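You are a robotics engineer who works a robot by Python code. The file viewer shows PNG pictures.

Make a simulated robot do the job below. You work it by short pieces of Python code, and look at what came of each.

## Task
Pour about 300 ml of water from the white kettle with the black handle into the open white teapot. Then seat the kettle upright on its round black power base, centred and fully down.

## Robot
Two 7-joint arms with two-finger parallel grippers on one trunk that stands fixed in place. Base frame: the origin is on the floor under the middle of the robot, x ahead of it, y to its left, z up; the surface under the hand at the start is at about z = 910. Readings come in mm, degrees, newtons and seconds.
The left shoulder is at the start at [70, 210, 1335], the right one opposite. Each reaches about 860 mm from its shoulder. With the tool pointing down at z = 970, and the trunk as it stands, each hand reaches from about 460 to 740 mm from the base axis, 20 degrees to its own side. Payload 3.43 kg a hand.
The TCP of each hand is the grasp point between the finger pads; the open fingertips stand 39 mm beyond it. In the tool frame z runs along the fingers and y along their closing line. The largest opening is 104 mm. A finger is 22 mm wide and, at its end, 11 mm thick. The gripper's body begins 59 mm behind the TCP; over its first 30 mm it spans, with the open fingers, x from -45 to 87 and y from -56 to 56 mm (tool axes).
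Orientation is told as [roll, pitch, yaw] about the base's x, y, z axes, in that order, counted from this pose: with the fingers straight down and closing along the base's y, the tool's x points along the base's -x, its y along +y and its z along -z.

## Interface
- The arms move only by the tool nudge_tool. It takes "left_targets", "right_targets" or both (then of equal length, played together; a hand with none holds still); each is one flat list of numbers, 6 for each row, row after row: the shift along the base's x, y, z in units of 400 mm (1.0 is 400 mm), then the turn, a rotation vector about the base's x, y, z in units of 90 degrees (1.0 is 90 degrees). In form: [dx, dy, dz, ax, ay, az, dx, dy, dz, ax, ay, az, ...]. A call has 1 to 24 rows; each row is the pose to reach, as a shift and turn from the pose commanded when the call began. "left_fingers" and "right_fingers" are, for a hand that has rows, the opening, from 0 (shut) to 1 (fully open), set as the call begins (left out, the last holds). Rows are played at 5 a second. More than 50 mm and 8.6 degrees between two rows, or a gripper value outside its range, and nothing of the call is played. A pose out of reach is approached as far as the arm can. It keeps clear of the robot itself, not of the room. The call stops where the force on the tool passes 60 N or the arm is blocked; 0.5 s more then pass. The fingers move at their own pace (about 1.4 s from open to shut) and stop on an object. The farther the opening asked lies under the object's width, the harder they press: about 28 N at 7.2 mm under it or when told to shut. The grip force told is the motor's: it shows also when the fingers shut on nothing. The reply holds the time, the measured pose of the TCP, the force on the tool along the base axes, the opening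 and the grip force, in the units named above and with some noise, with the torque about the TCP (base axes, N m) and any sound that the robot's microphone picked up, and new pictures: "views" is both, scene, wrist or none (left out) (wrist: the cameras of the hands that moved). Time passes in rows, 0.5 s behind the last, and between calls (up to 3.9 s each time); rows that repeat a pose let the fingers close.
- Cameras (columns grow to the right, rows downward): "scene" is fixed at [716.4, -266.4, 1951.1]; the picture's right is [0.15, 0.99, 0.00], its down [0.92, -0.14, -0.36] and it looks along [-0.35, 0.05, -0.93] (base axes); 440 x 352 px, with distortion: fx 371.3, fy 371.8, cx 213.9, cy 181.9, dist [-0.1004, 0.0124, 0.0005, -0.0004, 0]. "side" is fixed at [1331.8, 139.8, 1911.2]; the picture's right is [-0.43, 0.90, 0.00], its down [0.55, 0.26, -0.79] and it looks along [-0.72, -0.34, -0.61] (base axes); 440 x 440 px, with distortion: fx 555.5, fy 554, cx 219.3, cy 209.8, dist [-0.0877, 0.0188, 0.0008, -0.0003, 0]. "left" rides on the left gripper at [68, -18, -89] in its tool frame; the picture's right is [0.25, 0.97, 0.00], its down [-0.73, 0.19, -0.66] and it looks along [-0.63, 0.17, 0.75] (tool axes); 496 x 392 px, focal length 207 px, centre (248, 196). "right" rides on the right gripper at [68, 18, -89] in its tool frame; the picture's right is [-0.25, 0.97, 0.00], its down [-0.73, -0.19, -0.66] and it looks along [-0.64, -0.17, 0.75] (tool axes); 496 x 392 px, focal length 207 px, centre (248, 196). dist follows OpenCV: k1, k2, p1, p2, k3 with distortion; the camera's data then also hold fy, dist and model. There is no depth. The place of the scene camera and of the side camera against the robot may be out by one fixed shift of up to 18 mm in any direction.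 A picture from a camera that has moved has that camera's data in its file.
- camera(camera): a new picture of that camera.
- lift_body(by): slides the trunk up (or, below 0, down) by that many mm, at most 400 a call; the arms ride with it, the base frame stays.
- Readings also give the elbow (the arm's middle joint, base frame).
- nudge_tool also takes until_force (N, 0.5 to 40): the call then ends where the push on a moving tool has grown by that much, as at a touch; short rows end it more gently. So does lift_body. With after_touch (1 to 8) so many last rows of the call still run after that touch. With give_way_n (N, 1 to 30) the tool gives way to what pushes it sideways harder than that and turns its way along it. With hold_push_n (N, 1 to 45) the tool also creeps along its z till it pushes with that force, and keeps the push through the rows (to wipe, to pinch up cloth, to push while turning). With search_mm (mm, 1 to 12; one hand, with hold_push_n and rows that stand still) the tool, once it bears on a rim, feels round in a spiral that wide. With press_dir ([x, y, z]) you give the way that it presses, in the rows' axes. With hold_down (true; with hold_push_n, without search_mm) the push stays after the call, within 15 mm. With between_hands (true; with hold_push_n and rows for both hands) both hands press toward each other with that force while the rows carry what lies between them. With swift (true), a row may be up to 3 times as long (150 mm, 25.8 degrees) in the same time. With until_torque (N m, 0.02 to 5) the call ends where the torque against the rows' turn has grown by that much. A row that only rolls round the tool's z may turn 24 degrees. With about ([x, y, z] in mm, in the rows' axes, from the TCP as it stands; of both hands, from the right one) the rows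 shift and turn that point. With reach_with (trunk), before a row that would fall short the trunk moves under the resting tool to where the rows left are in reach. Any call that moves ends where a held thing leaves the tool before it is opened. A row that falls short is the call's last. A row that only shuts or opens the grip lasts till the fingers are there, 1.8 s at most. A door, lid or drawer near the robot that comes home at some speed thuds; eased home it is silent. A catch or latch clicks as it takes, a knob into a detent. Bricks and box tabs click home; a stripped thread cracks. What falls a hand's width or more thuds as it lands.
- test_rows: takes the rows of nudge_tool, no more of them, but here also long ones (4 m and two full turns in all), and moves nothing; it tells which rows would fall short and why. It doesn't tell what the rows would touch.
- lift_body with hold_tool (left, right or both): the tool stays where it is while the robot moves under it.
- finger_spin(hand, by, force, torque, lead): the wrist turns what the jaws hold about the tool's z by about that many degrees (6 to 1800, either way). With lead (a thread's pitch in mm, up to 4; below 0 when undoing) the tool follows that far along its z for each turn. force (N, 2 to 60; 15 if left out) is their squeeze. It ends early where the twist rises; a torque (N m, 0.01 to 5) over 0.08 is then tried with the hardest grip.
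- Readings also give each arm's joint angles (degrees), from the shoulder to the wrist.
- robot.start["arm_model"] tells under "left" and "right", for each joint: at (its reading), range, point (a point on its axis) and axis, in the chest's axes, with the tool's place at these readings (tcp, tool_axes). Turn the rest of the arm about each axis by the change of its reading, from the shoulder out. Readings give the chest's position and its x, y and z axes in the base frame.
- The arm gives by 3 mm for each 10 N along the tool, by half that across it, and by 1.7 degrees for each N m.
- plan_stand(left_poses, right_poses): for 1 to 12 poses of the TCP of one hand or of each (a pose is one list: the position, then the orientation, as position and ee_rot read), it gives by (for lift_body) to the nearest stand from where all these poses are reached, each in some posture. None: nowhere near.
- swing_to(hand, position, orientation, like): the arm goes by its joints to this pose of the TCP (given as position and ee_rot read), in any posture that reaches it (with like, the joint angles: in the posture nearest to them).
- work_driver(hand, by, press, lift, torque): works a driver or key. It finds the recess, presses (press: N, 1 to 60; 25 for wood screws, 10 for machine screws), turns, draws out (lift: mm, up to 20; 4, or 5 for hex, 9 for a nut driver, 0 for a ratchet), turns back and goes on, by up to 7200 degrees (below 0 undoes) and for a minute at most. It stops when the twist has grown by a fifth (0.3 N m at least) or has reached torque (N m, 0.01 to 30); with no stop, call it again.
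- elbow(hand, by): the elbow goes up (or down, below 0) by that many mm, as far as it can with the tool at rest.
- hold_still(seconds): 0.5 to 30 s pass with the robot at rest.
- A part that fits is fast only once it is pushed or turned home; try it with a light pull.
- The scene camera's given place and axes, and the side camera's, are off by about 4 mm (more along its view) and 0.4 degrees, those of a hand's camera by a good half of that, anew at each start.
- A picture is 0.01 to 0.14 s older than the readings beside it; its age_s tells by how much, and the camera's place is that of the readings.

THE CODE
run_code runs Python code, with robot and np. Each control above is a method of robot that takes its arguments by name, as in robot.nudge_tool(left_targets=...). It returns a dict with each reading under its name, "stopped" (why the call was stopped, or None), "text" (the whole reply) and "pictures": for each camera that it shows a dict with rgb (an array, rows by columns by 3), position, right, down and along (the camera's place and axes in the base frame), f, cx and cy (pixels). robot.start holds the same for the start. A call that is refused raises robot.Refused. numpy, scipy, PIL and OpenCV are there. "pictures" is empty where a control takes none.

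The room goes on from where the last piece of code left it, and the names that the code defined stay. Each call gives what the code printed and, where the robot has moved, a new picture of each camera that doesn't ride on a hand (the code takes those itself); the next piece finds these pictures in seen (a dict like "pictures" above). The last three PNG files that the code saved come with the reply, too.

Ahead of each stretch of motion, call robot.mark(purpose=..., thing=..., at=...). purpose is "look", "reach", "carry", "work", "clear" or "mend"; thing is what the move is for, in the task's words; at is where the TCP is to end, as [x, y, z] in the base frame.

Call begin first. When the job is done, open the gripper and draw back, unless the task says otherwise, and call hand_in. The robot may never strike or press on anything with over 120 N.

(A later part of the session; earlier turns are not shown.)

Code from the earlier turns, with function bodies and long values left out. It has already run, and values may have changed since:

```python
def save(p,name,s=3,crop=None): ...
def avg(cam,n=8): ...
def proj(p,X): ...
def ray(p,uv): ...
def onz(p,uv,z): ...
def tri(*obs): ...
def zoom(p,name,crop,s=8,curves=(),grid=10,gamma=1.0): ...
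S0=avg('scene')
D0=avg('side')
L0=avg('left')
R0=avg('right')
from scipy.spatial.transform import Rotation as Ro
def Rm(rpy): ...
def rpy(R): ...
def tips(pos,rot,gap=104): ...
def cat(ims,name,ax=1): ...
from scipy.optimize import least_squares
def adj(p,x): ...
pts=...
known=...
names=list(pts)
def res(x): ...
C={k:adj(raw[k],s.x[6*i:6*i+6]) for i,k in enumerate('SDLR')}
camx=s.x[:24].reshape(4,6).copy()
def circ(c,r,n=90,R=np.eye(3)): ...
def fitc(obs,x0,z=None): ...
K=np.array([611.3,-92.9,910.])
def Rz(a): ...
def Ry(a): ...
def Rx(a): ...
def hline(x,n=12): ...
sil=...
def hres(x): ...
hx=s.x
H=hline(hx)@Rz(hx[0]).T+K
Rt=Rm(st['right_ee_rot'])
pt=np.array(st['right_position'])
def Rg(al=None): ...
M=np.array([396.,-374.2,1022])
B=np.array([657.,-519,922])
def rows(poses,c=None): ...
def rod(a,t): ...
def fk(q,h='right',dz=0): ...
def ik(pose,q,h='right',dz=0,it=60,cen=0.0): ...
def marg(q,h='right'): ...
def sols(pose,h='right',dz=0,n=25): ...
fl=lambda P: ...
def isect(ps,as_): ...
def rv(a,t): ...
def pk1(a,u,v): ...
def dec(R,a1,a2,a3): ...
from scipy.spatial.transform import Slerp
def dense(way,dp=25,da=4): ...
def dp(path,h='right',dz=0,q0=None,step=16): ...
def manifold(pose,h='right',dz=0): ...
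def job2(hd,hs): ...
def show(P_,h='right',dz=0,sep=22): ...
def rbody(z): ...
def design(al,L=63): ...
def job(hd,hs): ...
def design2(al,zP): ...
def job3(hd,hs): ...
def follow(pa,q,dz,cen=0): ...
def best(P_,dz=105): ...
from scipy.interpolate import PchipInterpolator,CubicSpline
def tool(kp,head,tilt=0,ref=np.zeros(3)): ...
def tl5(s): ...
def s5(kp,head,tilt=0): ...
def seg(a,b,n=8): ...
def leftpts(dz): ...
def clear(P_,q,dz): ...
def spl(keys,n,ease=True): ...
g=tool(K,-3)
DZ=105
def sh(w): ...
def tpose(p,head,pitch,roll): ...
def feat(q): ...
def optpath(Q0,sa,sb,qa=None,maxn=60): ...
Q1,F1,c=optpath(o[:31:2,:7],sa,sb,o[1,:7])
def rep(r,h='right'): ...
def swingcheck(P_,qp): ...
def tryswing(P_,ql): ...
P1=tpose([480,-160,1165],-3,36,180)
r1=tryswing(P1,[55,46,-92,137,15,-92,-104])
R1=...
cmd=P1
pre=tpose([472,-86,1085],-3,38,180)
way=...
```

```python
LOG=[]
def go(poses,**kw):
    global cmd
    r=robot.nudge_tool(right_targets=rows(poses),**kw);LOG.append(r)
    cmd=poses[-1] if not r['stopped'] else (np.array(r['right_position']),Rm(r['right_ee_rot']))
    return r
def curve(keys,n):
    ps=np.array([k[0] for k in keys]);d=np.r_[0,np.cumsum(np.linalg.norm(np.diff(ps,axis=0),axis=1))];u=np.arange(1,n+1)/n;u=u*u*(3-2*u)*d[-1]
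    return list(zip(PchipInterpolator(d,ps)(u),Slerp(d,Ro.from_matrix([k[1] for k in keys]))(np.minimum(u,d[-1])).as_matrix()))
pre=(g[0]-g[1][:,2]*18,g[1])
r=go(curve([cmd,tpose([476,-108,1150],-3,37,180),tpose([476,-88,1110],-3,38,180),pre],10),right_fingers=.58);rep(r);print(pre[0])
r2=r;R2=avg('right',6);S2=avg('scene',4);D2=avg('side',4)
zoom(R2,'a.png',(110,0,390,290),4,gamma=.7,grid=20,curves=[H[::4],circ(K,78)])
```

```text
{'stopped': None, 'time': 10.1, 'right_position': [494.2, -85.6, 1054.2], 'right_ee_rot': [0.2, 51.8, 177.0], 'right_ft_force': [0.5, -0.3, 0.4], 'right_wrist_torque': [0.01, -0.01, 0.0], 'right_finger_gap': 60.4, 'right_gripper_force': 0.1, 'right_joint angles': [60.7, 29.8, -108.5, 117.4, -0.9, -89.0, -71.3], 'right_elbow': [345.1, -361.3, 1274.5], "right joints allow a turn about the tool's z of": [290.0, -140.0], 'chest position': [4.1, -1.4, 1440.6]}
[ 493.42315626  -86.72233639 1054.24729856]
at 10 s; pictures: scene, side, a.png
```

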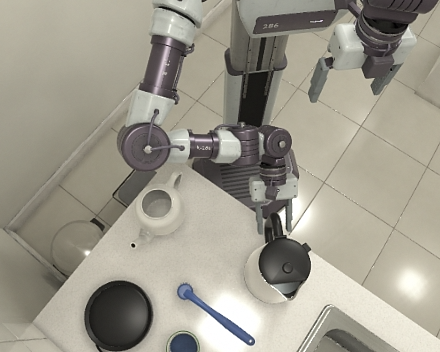

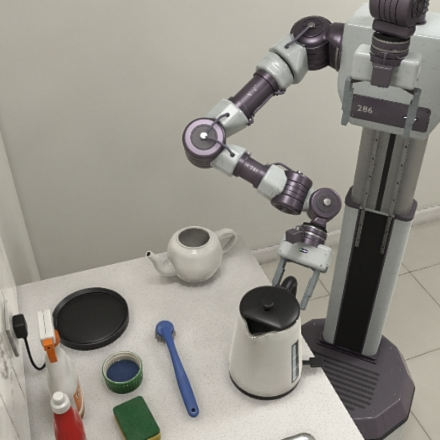

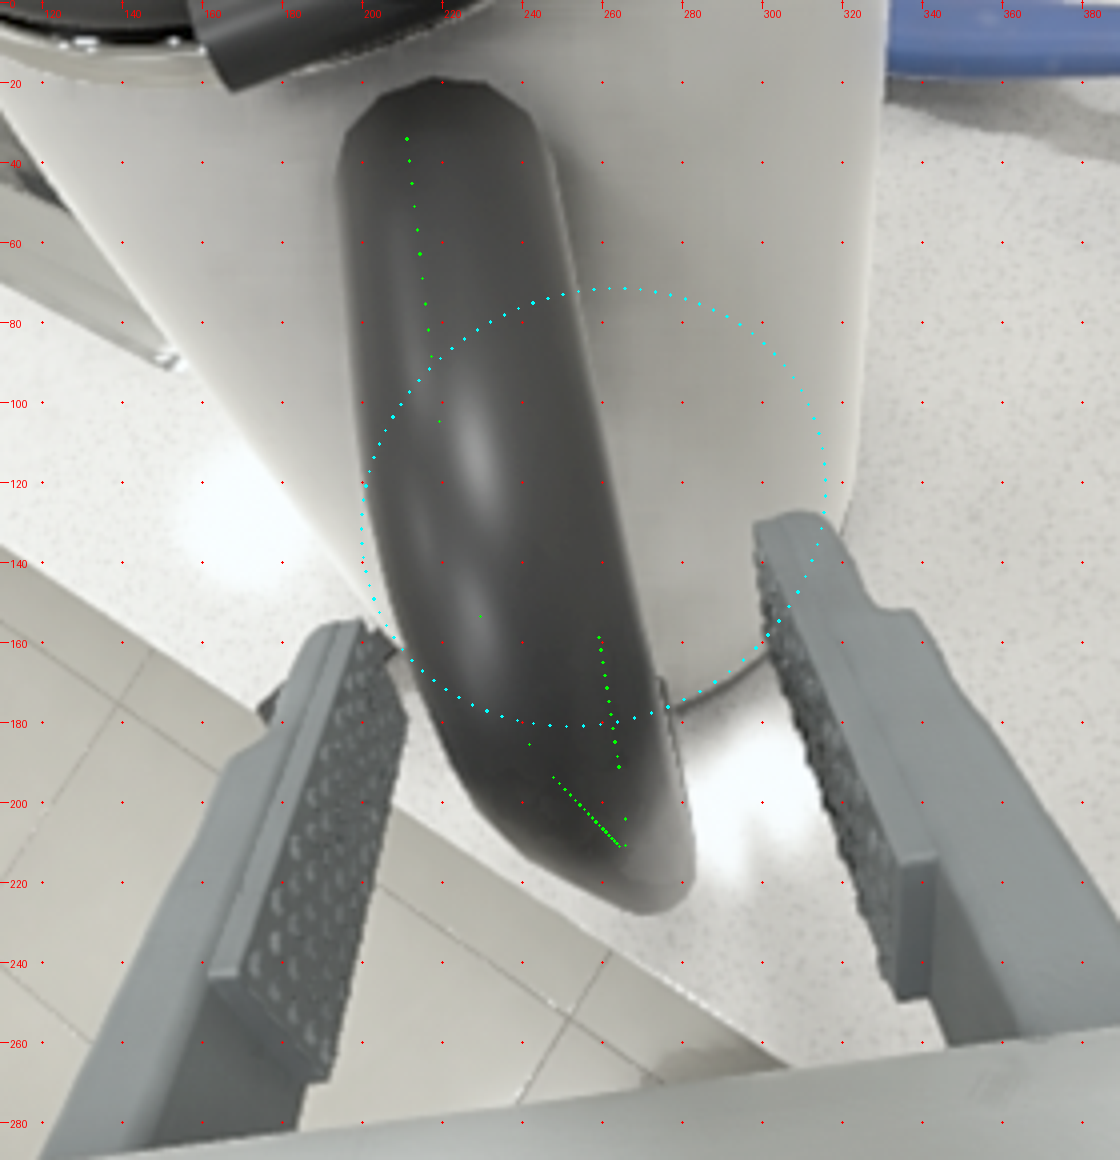

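```python
def hcam(p,x):
    # x: correction in the camera's own axes
    A=np.stack([p['right'],p['down'],p['along']],1)
    return adj(dict(p,cx=247.5,cy=195.5),np.r_[A@x[:3],A@x[3:]])
pts['knob']['R1']=(154.3,65.5);pts['hole']['R1']=(255.8,75.3);pts['lip']['R1']=(170.5,36.5);pts['sp1']['R1']=(307,38.5);pts['sp2']['R1']=(318,10.5)
sil['R2']=[(193,42),(195,70),(198,100),(201,125),(208,155),(217,180),(228,200),(243,215),(260,224.5),(271,228),(247.5,40),(253.5,72),(258.5,100),(266,140),(273,172),(279,197),(283,215)]
sil['R1']=[(198.3,160),(200,180),(202,195),(205,207),(209,211.5),(222,218.5),(179,200),(184,215),(192,226),(203,231.5),(215,233.5),(226,235.6),(234,231.5),(237.3,220),(236,203),(223,202),(224,214),(177,158)]
body=dict(R2=[(110,27),(130,56),(153,88),(190,133),(200,146),(331,2),(329.5,30),(327,70),(324,110)],R1=[(229,78),(240,97),(250,116),(262,138)])
foot=dict(R2=[(280,177),(290,172.3),(300,165),(321,130)],R1=[(270.4,165),(266,180),(258,191.7),(250,197.6),(240,202.3)],S=[(243.5,272),(250,292),(260,300.3),(272,303),(282,301.7)],D=[(230,378),(240,391),(250,396.8),(266,399.4),(280,397.2),(290,391.8),(298,383)],L=[(170,119.5),(177,116.7),(197,118),(207,124.5),(214.5,134)],R=[(371,132.5),(380,128.3),(389,126.5)])
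mouth=dict(S=[(141.4,204),(171.2,202),(157,189.3),(155.5,216.9)],D=[(178,237),(209.2,236.5),(194,227.3),(193,246.6)],R=[(244.8,120),(286.4,117.5),(267,98.6),(264,139.3)],L=[(23.3,28),(12,40),(17,7)])
btop=dict(S=[(84,316),(118,280),(115,350.3),(100,285.7),(89,298),(90,337)],D=[(95,286.7),(70,294),(60,302),(115,291)],R=[(240,219.3),(215,213),(255,214.5)],L=[(38,156),(50,153.3),(5,145.3)],R1=[(420,37.5),(440,21.5),(460,14.2),(485,12.3)])
bfoot=dict(D=[(85,350),(100,347.3),(115,339),(125,327),(68,347.2)],R=[(235,173.2),(220,176),(250,176.8)],L=[(0,84),(20,91.7),(40,106),(55,123.5)],S=[(152.4,314)],R1=[(405.7,72),(412,93),(430,110),(450,117.3),(473,119.7),(492,118)])
binn=dict(S=[(88.8,316),(119,284),(114,346),(147.5,314),(103,288.7)],D=[(95,291.3),(56.3,320),(70,298.5),(114,296)],R1=[(480,21.3),(460,23.3),(440,31.5),(417,73),(430,93.5),(450,105),(475,110)])
padobs=[(52,[((-1,1,1),(172.5,155.5)),((-1,-1,1),(186.5,179)),((-1,1,0),(129.5,236.5)),((-1,-1,0),(155.7,260)),((1,1,1),(331.9,116.1)),((1,-1,1),(331.9,146.8)),((1,1,0),(391.7,188)),((1,-1,0),(382.5,225.5))]),
 (30.2,[((-1,1,1),(200,154)),((-1,-1,1),(211.7,179)),((-1,1,0),(169,243.5)),((-1,-1,0),(191.7,269.5)),((1,1,1),(297.5,130.2)),((1,1,0),(334.5,215.7)),((1,-1,0),(333.8,249.7))])]
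def cams(x): return dict(S=adj(S0,x[0:6]),D=adj(D0,x[6:12]),L=hcam(L0,x[12:18]),R=hcam(R0,x[18:24]),R1=hcam(R1,x[18:24]),R2=hcam(R2,x[18:24]))
def res2(x,show=False):
    Cc=cams(x);G={}
    G['prior']=np.concatenate([np.r_[x[6*i:6*i+3]/(10 if i<2 else 2.5),x[6*i+3:6*i+6]/(.35 if i<2 else .25)] for i in range(4)])
    Kc=x[24:27];rf,r0,r1_=x[27:30];h=x[30:41];pw,pz0,pz1=x[41:44];mo=x[44:48];b=x[48:55]
    G['p2']=np.array([(Kc[2]-910)/2,(pw-11)/1,(pz1-39)/.5,(h[7]-20)/8,(h[8]-25)/8])
    G['pts']=np.concatenate([(proj(Cc[k],x[55+3*j:58+3*j])[0]-uv)/.8 for j,n in enumerate(names) for k,uv in pts[n].items()])
    G['known']=np.concatenate([(proj(Cc[k],X)[0]-uv)/.6 for k,X,uv in known])
    G['pad']=np.concatenate([(proj(Cc['R'],pt+Rt@[sx*pw,sy*hg,pz1 if t else pz0])[0]-uv)/.7 for hg,l in padobs for (sy,sx,t),uv in l])
    Hh=hline(h,25);o_=[];Rk=Rz(h[0])
    for k,l in sil.items():
        for uv in l:
            sc=np.array([1,h[9]/h[10],1]);d=Rk.T@ray(Cc[k],uv)*sc;d/=np.linalg.norm(d);oo=Rk.T@(Cc[k]['position']-Kc)*sc
            o_.append((np.linalg.norm(np.cross(Hh-oo,d),axis=1).min()-h[9])/(.5 if len(k)>1 else 1))
    G['handle']=np.array(o_);o_=[];zs=np.linspace(5,190,120)
    for k,l in body.items():
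        for uv in l:
            d=ray(Cc[k],uv);X=Cc[k]['position']+np.outer((zs+Kc[2]-Cc[k]['position'][2])/d[2],d)
            o_.append((np.linalg.norm(X[:,:2]-Kc[:2],axis=1)-(r0+(r1_-r0)*zs/195)).min()/.5)
    G['body']=np.array(o_)
    cr=lambda ob,c,z,rr,s=1:np.array([(np.linalg.norm(onz(Cc[k],uv,z)[:2]-c[:2])-rr)/s for k,l in ob.items() for uv in l])
    G['foot']=cr(foot,Kc,Kc[2]+2,rf,.8);G['mouth']=cr(mouth,mo,mo[2],mo[3]);G['btop']=cr(btop,b,b[2],b[3],1.2);G['bfoot']=cr(bfoot,b,Kc[2]+1,b[4],1.2);G['binn']=cr(binn,b,b[5],b[6],1.2)
    if show:
        for k,v in G.items(): print(k,np.sqrt((v**2).mean()).round(2),np.abs(v).max().round(1))
    return np.concatenate(list(G.values()))
x0=np.r_[camx[:2].ravel(),np.zeros(12),K,78,79,59.5,hx,11,-32,39,M,39,657,-519,928,90,91,924,80,np.concatenate([tri(*[(C[k],uv) for k,uv in pts[n].items() if k in C])[0] for n in names])]
s=least_squares(res2,x0,loss='soft_l1',max_nfev=30);X2=s.x;res2(X2,True)
print(X2[:24].reshape(4,6).round(2));print('K',X2[24:30].round(1),'h',X2[30:41].round(1),'pad',X2[41:44].round(1),'mouth',X2[44:48].round(1),'base',X2[48:55].round(1))
for j,n in enumerate(names): print(n,X2[55+3*j:58+3*j].round(1))
```

```text
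prior 0.65 1.9
p2 0.92 1.3
pts 0.57 3.1
known 0.87 1.8
pad 7.64 17.7
handle 1.0 4.5
body 2.29 5.5
foot 0.72 1.5
mouth 0.68 1.6
btop 1.19 2.9
bfoot 1.34 3.2
binn 0.83 2.2
[[-5.07  0.05 -3.12 -0.15  0.11  0.02]
 [-8.82 -1.39 -0.72 -0.05  0.15 -0.05]
 [ 1.12  1.   -0.52 -0.16  0.1  -0.02]
 [-3.41 -3.02  4.76 -0.14  0.03 -0.08]]
K [609.7 -93.4 910.7  78.1  77.6  58.8] h [ -2.8  30.2 126.6  46.  120.3 181.3 174.2  30.1  35.8  10.2  11. ] pad [ 10.3 -29.8  38.8] mouth [ 396.8 -373.4 1024.    38.4] base [ 655.9 -516.1  930.1   90.4   88.8  924.8   80.1]
mouth [ 395.3 -373.5 1021.7]
tsp [ 498.  -443.7 1023.1]
hole [ 771.  -183.3  922.2]
bh [ 621.2 -334.1  937.4]
knob [ 621.9  -93.6 1133.1]
sw1 [541.8  12.4 933.2]
sw2 [561.3  21.8 936.1]
corner [ 208.4 -325.8  908. ]
sp1 [ 797.1 -289.6  937.5]
sp2 [ 846.9 -322.8  940. ]
lip [ 689.8  -97.9 1102.4]
hingeL [ 547.7  -75.5 1106.5]
hingeR [ 546.4 -104.1 1108.2]
at 10 s; pictures: none, as the robot has not moved
```

```python
padall=padobs;padobs=padall[:1]
s=least_squares(res2,X2,loss='soft_l1',max_nfev=30);X2=s.x;res2(X2,True)
print(X2[:24].reshape(4,6).round(2));print('K',X2[24:30].round(1),'h',X2[30:41].round(1),'pad',X2[41:44].round(1),'mouth',X2[44:48].round(1),'base',X2[48:55].round(1))
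Cc=cams(X2)
for hg,l in padall:
    for (sy,sx,t),uv in l:
        d=Rt.T@ray(Cc['R'],uv);oo=Rt.T@(Cc['R']['position']-pt);print(hg,(sy,sx,t),(oo+d*(sy*hg-oo[1])/d[1]).round(1))
cat([zoom(Cc['S'],None,(235,165,315,260),9,[tips(r2['right_position'],r2['right_ee_rot'],60.4)],gamma=.7),zoom(Cc['D'],None,(260,225,345,320),9,[tips(r2['right_position'],r2['right_ee_rot'],60.4)],gamma=.7)],'a.png')
```

```text
prior 0.64 2.0
p2 0.86 1.3
pts 0.58 3.2
known 0.83 1.7
pad 0.6 1.3
handle 1.01 4.4
body 2.33 5.5
foot 0.72 1.4
mouth 0.68 1.6
btop 1.25 3.0
bfoot 1.31 3.1
binn 0.82 2.2
[[-4.93  0.26 -3.1  -0.15  0.12  0.03]
 [-8.6  -0.87 -0.69 -0.05  0.16 -0.04]
 [ 1.36  0.88 -0.62 -0.13  0.12 -0.06]
 [-3.51 -2.27  5.07 -0.05  0.05 -0.12]]
K [609.5 -93.2 910.7  78.2  77.6  58.9] h [ -2.8  29.4 126.7  46.4 120.5 180.9 173.9  29.   35.7  10.2  11.1] pad [ 10.3 -28.5  39. ] mouth [ 396.9 -373.4 1024.    38.4] base [ 656.  -516.   930.    90.4   88.9  924.8   80.1]
52 (-1, 1, 1) [ 10.5 -52.   38.6]
52 (-1, -1, 1) [-10.6 -52.   39.5]
52 (-1, 1, 0) [ 10.5 -52.  -29.1]
52 (-1, -1, 0) [ -9.9 -52.  -28.2]
52 (1, 1, 1) [10.5 52.  39.1]
52 (1, -1, 1) [-10.   52.   38.6]
52 (1, 1, 0) [ 10.3  52.  -28.5]
52 (1, -1, 0) [ -9.9  52.  -28.7]
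30.2 (-1, 1, 1) [ 11.1 -30.2  29.9]
30.2 (-1, -1, 1) [ -9.  -30.2  30.1]
30.2 (-1, 1, 0) [ 11.5 -30.2 -37.4]
30.2 (-1, -1, 0) [ -8.6 -30.2 -37.1]
30.2 (1, 1, 1) [11.2 30.2 30.2]
30.2 (1, 1, 0) [ 10.8  30.2 -36.9]
30.2 (1, -1, 0) [ -9.2  30.2 -37. ]
at 10 s; pictures: a.png
```

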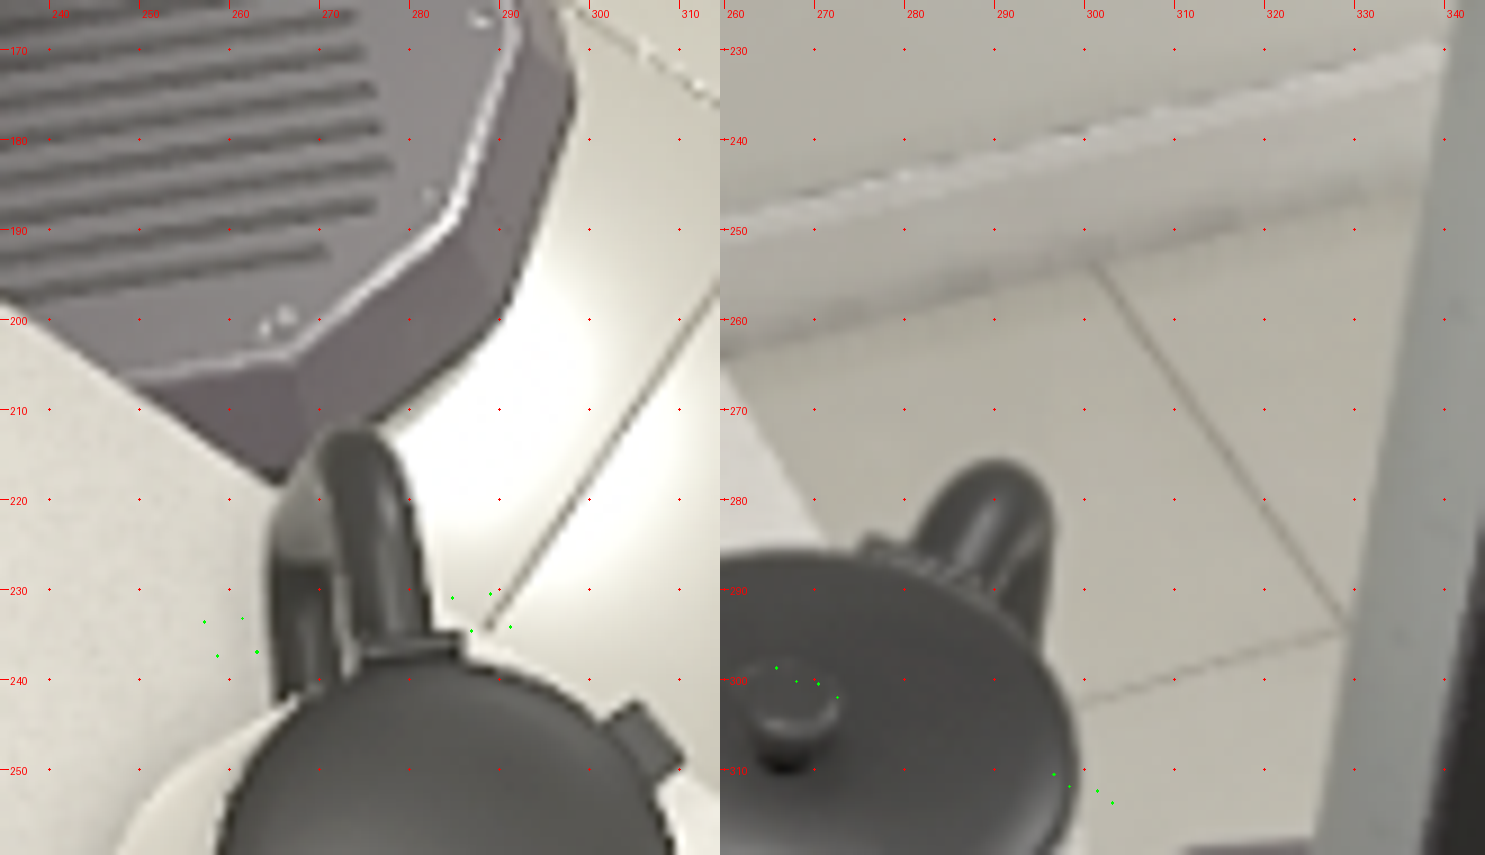

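```python
K=np.array([609.5,-93.2,910.7]);hx=X2[30:41];H=hline(hx)@Rz(hx[0]).T+K;M=np.array([396.5,-373.5,1023.5]);B=np.array([656.2,-516.5,922]);LIP=np.array([79.,0,191.5]);HD0=-2.9
def rbody(z): return 77.6-z*(77.6-58.9)/195
Gk=np.array([-89.1,0,130.3]);g=tool(K,HD0);print(g[0])
fw=Rz(HD0)@[1,0,0]
ps=[(cmd[0]+(g[0]-fw*5-cmd[0])*u,g[1]) for u in(.2,.4,.6,.8,1)]+[(g[0]+fw*d,g[1]) for d in(-3,-2,-1,0,1,2)]
r=go(ps,right_fingers=.28,until_force=2.5);rep(r)
def pics(n=4): return adj(avg('scene',n),X2[0:6]),adj(avg('side',n),X2[6:12]),hcam(avg('right',n),X2[18:24])
S3,D3,R3=pics()
zoom(R3,'a.png',(110,0,390,290),4,gamma=.7,grid=20,curves=[H[::4],circ(K+[0,0,2],78)])
```

```text
[ 520.51410527  -88.69216904 1041.        ]
{'stopped': "stopped in row 11 (right hand): the force on the tool changed by as much as was asked; the commanded pose now lies on the row's line, as far along as the tool got", 'time': 12.9, 'right_position': [520.4, -87.4, 1041.0], 'right_ee_rot': [0.1, 51.8, 176.9], 'right_ft_force': [0.2, 0.0, -0.7], 'right_wrist_torque': [0.01, -0.01, -0.01], 'right_finger_gap': 29.8, 'right_gripper_force': 0.1, 'right_joint angles': [59.6, 29.6, -106.1, 111.7, -1.5, -83.7, -72.7], 'right_elbow': [343.9, -358.0, 1268.8], "right joints allow a turn about the tool's z of": [360.0, -210.0], 'chest position': [4.6, -1.5, 1440.6]}
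at 13 s; pictures: scene, side, a.png
```

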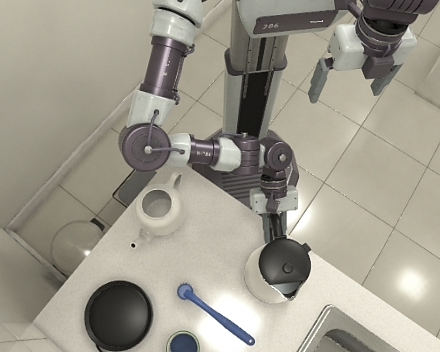

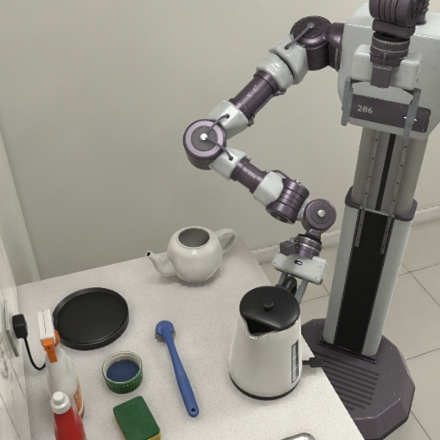

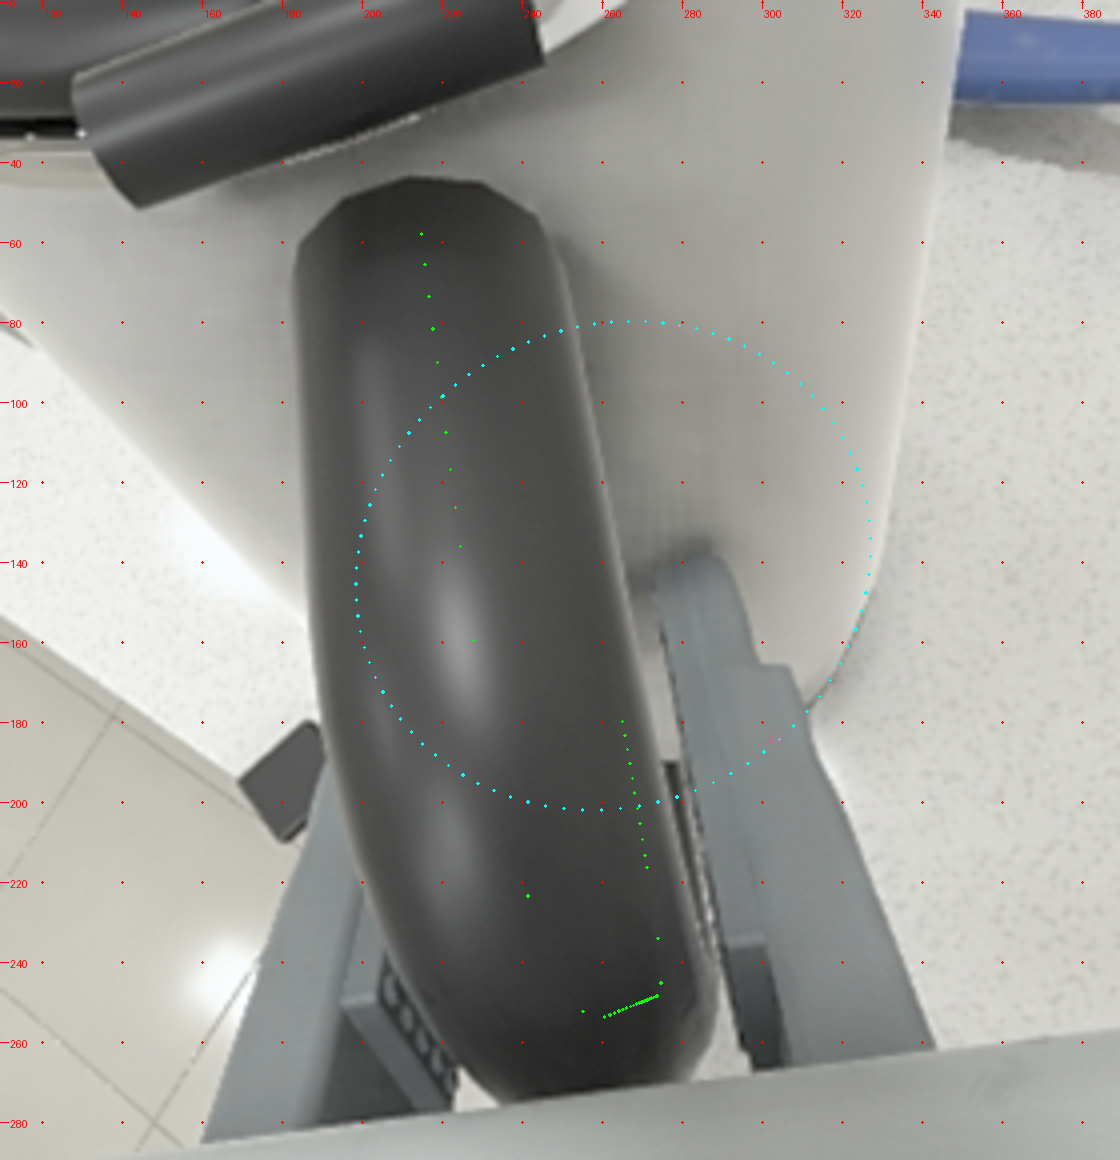

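```python
gq=(np.array([522.3,-88.6,1041.]),g[1])
r=go([gq]);rep(r)
r=go([gq],right_fingers=0.0);rep(r);rg_=r
S4,D4,R4=pics()
robot.mark(purpose='carry',thing='white kettle with the black handle',at=[float(v) for v in tl5([396,-362,1085,-85,46])[0].round()])
r=go([(gq[0]+[0,0,z],g[1]) for z in(2,6,13,22,30,35)]);print(r['text']);r5=r
S5,D5,R5=pics()
cat([zoom(R4,None,(110,0,390,290),3,gamma=.7,grid=20),zoom(R5,None,(110,0,390,290),3,gamma=.7,grid=20)],'a.png')
cat([zoom(D4,None,(215,230,335,410),6,[circ(K+[0,0,2],78),circ(K+[0,0,196],59.7)],gamma=.7),zoom(D5,None,(215,230,335,410),6,[circ(K+[0,0,37],78),circ(K+[0,0,231],59.7)],gamma=.7)],'b.png')
```

```text
{'stopped': None, 'time': 13.5, 'right_position': [521.2, -89.7, 1040.9], 'right_ee_rot': [0.1, 52.2, 177.3], 'right_ft_force': [-2.2, 0.2, -0.7], 'right_wrist_torque': [0.04, 0.02, -0.05], 'right_finger_gap': 29.8, 'right_gripper_force': 0.0, 'right_joint angles': [61.2, 29.5, -108.4, 111.6, -1.0, -83.0, -71.5], 'right_elbow': [348.9, -360.2, 1275.5], "right joints allow a turn about the tool's z of": [360.0, -210.0], 'chest position': [3.7, -1.3, 1440.6]}
{'stopped': None, 'time': 14.2, 'right_position': [521.7, -89.0, 1039.8], 'right_ee_rot': [-0.1, 52.1, 177.3], 'right_ft_force': [-2.4, 1.6, 0.4], 'right_mean force': [-2.09, 0.37, 0.21], 'right_wrist_torque': [0.04, 0.02, 0.04], 'right_finger_gap': 24.0, 'right_gripper_force': 28.1, 'right_joint angles': [61.0, 29.7, -108.1, 111.5, -1.1, -82.7, -71.6], 'right_elbow': [348.9, -360.2, 1275.5], "right joints allow a turn about the tool's z of": [360.0, -210.0], 'chest position': [3.7, -1.3, 1440.6]}
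time: 16.3
left_position: [377.9, 8.9, 1449.8]
left_ee_rot: [0.0, 0.1, 0.0]
left_ft_force: [0.3, -0.1, -0.1]
left_wrist_torque: [-0.01, -0.06, 0.01]
left_finger_gap: 104.0
left_gripper_force: 0.1
left_joint angles: [152.9, 8.6, -113.4, 110.1, -52.8, 53.7, -163.2]
left_elbow: [237.3, 238.3, 1749.8]
right_position: [519.3, -90.7, 1073.4]
right_ee_rot: [0.3, 51.8, 177.6]
right_ft_force: [-1.2, 0.6, -12.5]
right_wrist_torque: [-0.02, 0.88, 0.01]
right_finger_gap: 24.0
right_gripper_force: 28.2
right_joint angles: [54.7, 32.2, -94.7, 116.7, -4.6, -86.7, -79.9]
right_elbow: [326.8, -372.2, 1253.8]
right joints allow a turn about the tool's z of: [310.0, -150.0]
trunk travel left (down, up): [-935.0, 5.0]
chest position: [7.2, -1.1, 1440.4]
chest axes: [[1.0, 0.0, -0.0049], [0.0, 1.0, 0.001], [0.0049, -0.001, 1.0]]
at 16 s; pictures: scene, side, a.png, b.png
```

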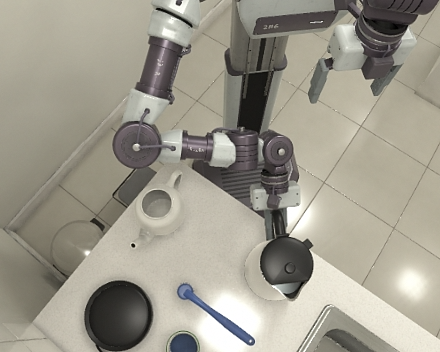

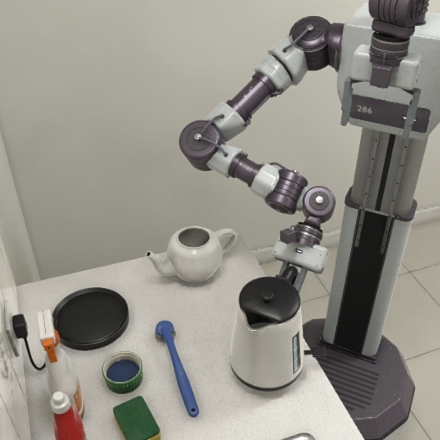

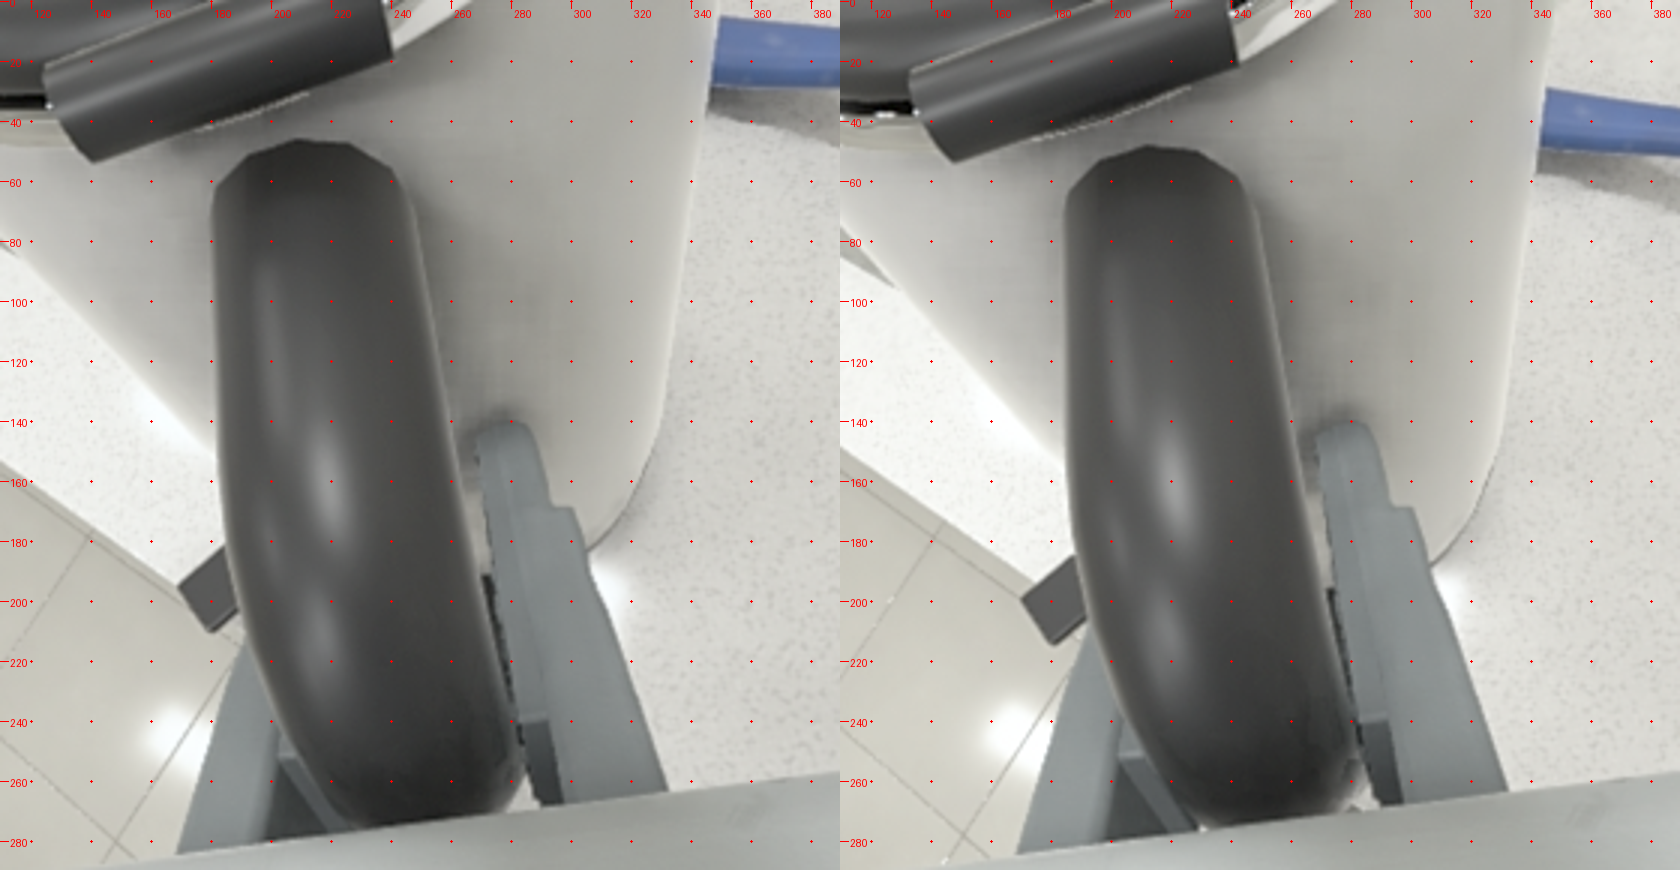

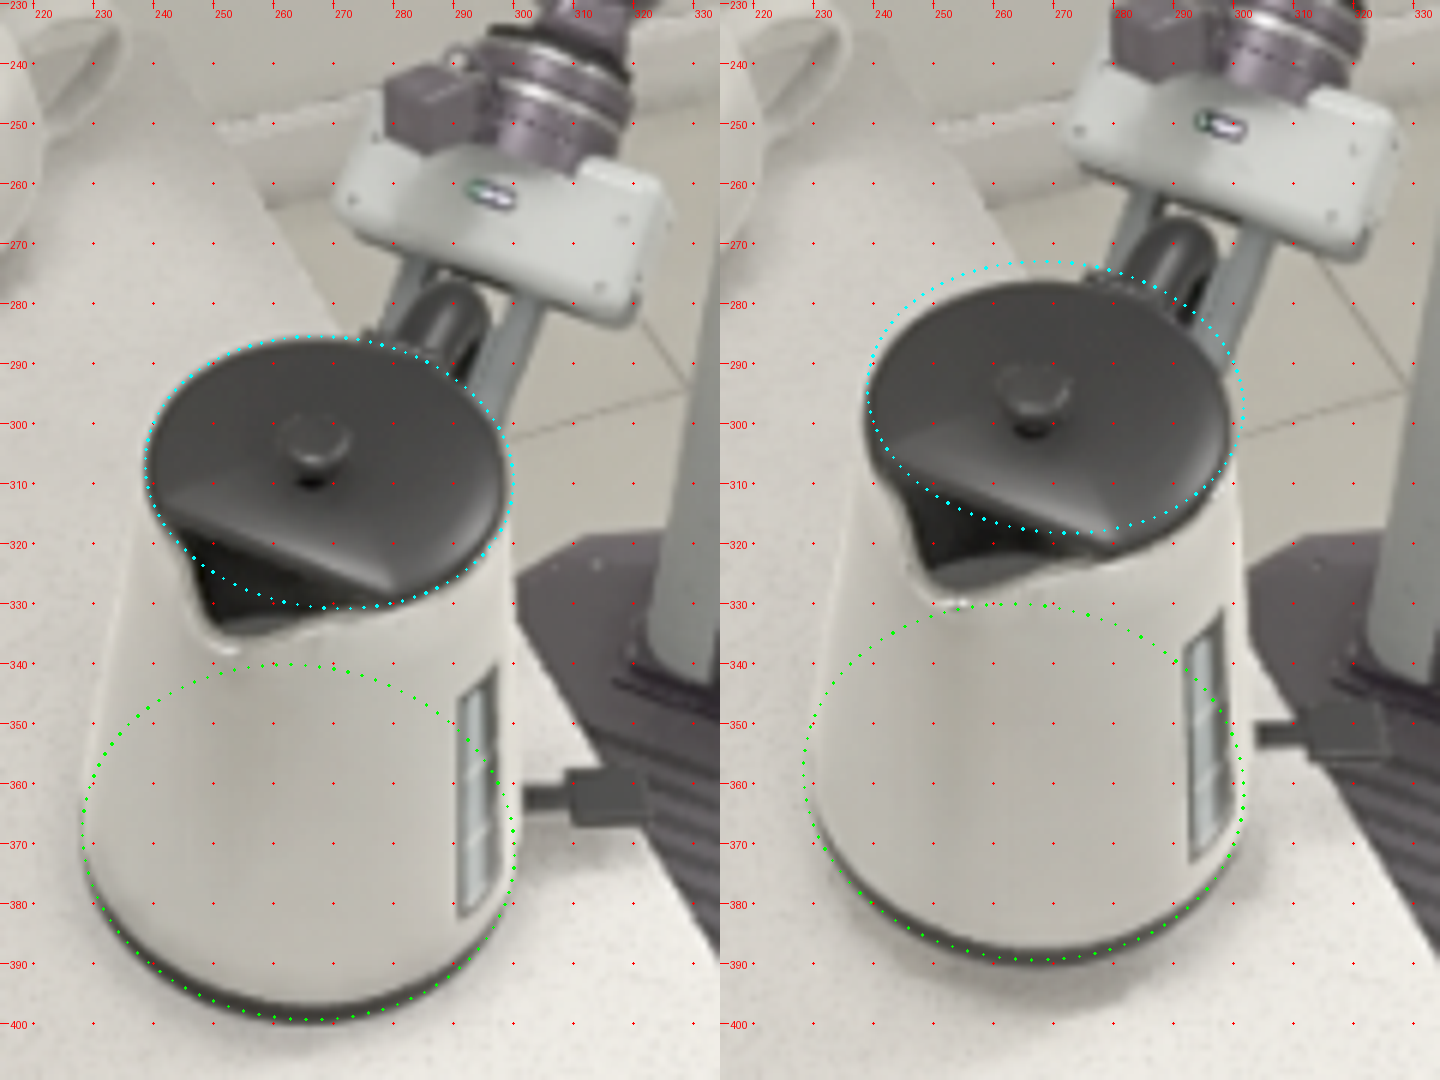

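```python
Cc=cams(X2)
d=ray(Cc['D'],(259,331.5))
for z in(30,40,50,60,70,80,90):
    X=onz(Cc['D'],(259,331.5),K[2]+z);print(z,(X-K).round(),np.linalg.norm((X-K)[:2]).round(),round(rbody(z)-3))
cat([zoom(S5,None,(235,205,330,315),8,gamma=.6),zoom(D5,None,(222,265,335,400),7,gamma=.6)],'a.png')
zoom(R5,'b.png',(90,0,360,250),5,gamma=.7,grid=10)
# volume held against tilt
gx,gy,gz=np.meshgrid(np.arange(-80,80,1.5),np.arange(-80,80,1.5),np.arange(12.75,195,1.5),indexing='ij');ins=np.hypot(gx,gy)<rbody(gz)-3;vx,vz=gx[ins],gz[ins]
def vol(t): t=np.radians(t);return ((vz-189)*np.cos(t)-(vx-76)*np.sin(t)<0).sum()*1.5**3/1000
print([(t,round(vol(t))) for t in range(40,86,4)]);print([(z,round((vz<z).sum()*1.5**3/1000)) for z in(40,50,60,70,80)])
```

```text
30 [-69. -42.  30.] 81.0 72
40 [-61. -39.  40.] 72.0 71
50 [-53. -36.  50.] 64.0 70
60 [-45. -33.  60.] 56.0 69
70 [-37. -31.  70.] 48.0 68
80 [-29. -28.  80.] 40.0 67
90 [-20. -25.  90.] 32.0 66
[(40, 1623), (44, 1493), (48, 1336), (52, 1148), (56, 951), (60, 765), (64, 594), (68, 441), (72, 306), (76, 191), (80, 98), (84, 32)]
[(40, 465), (50, 605), (60, 764), (70, 918), (80, 1046)]
at 16 s; pictures: a.png, b.png
```

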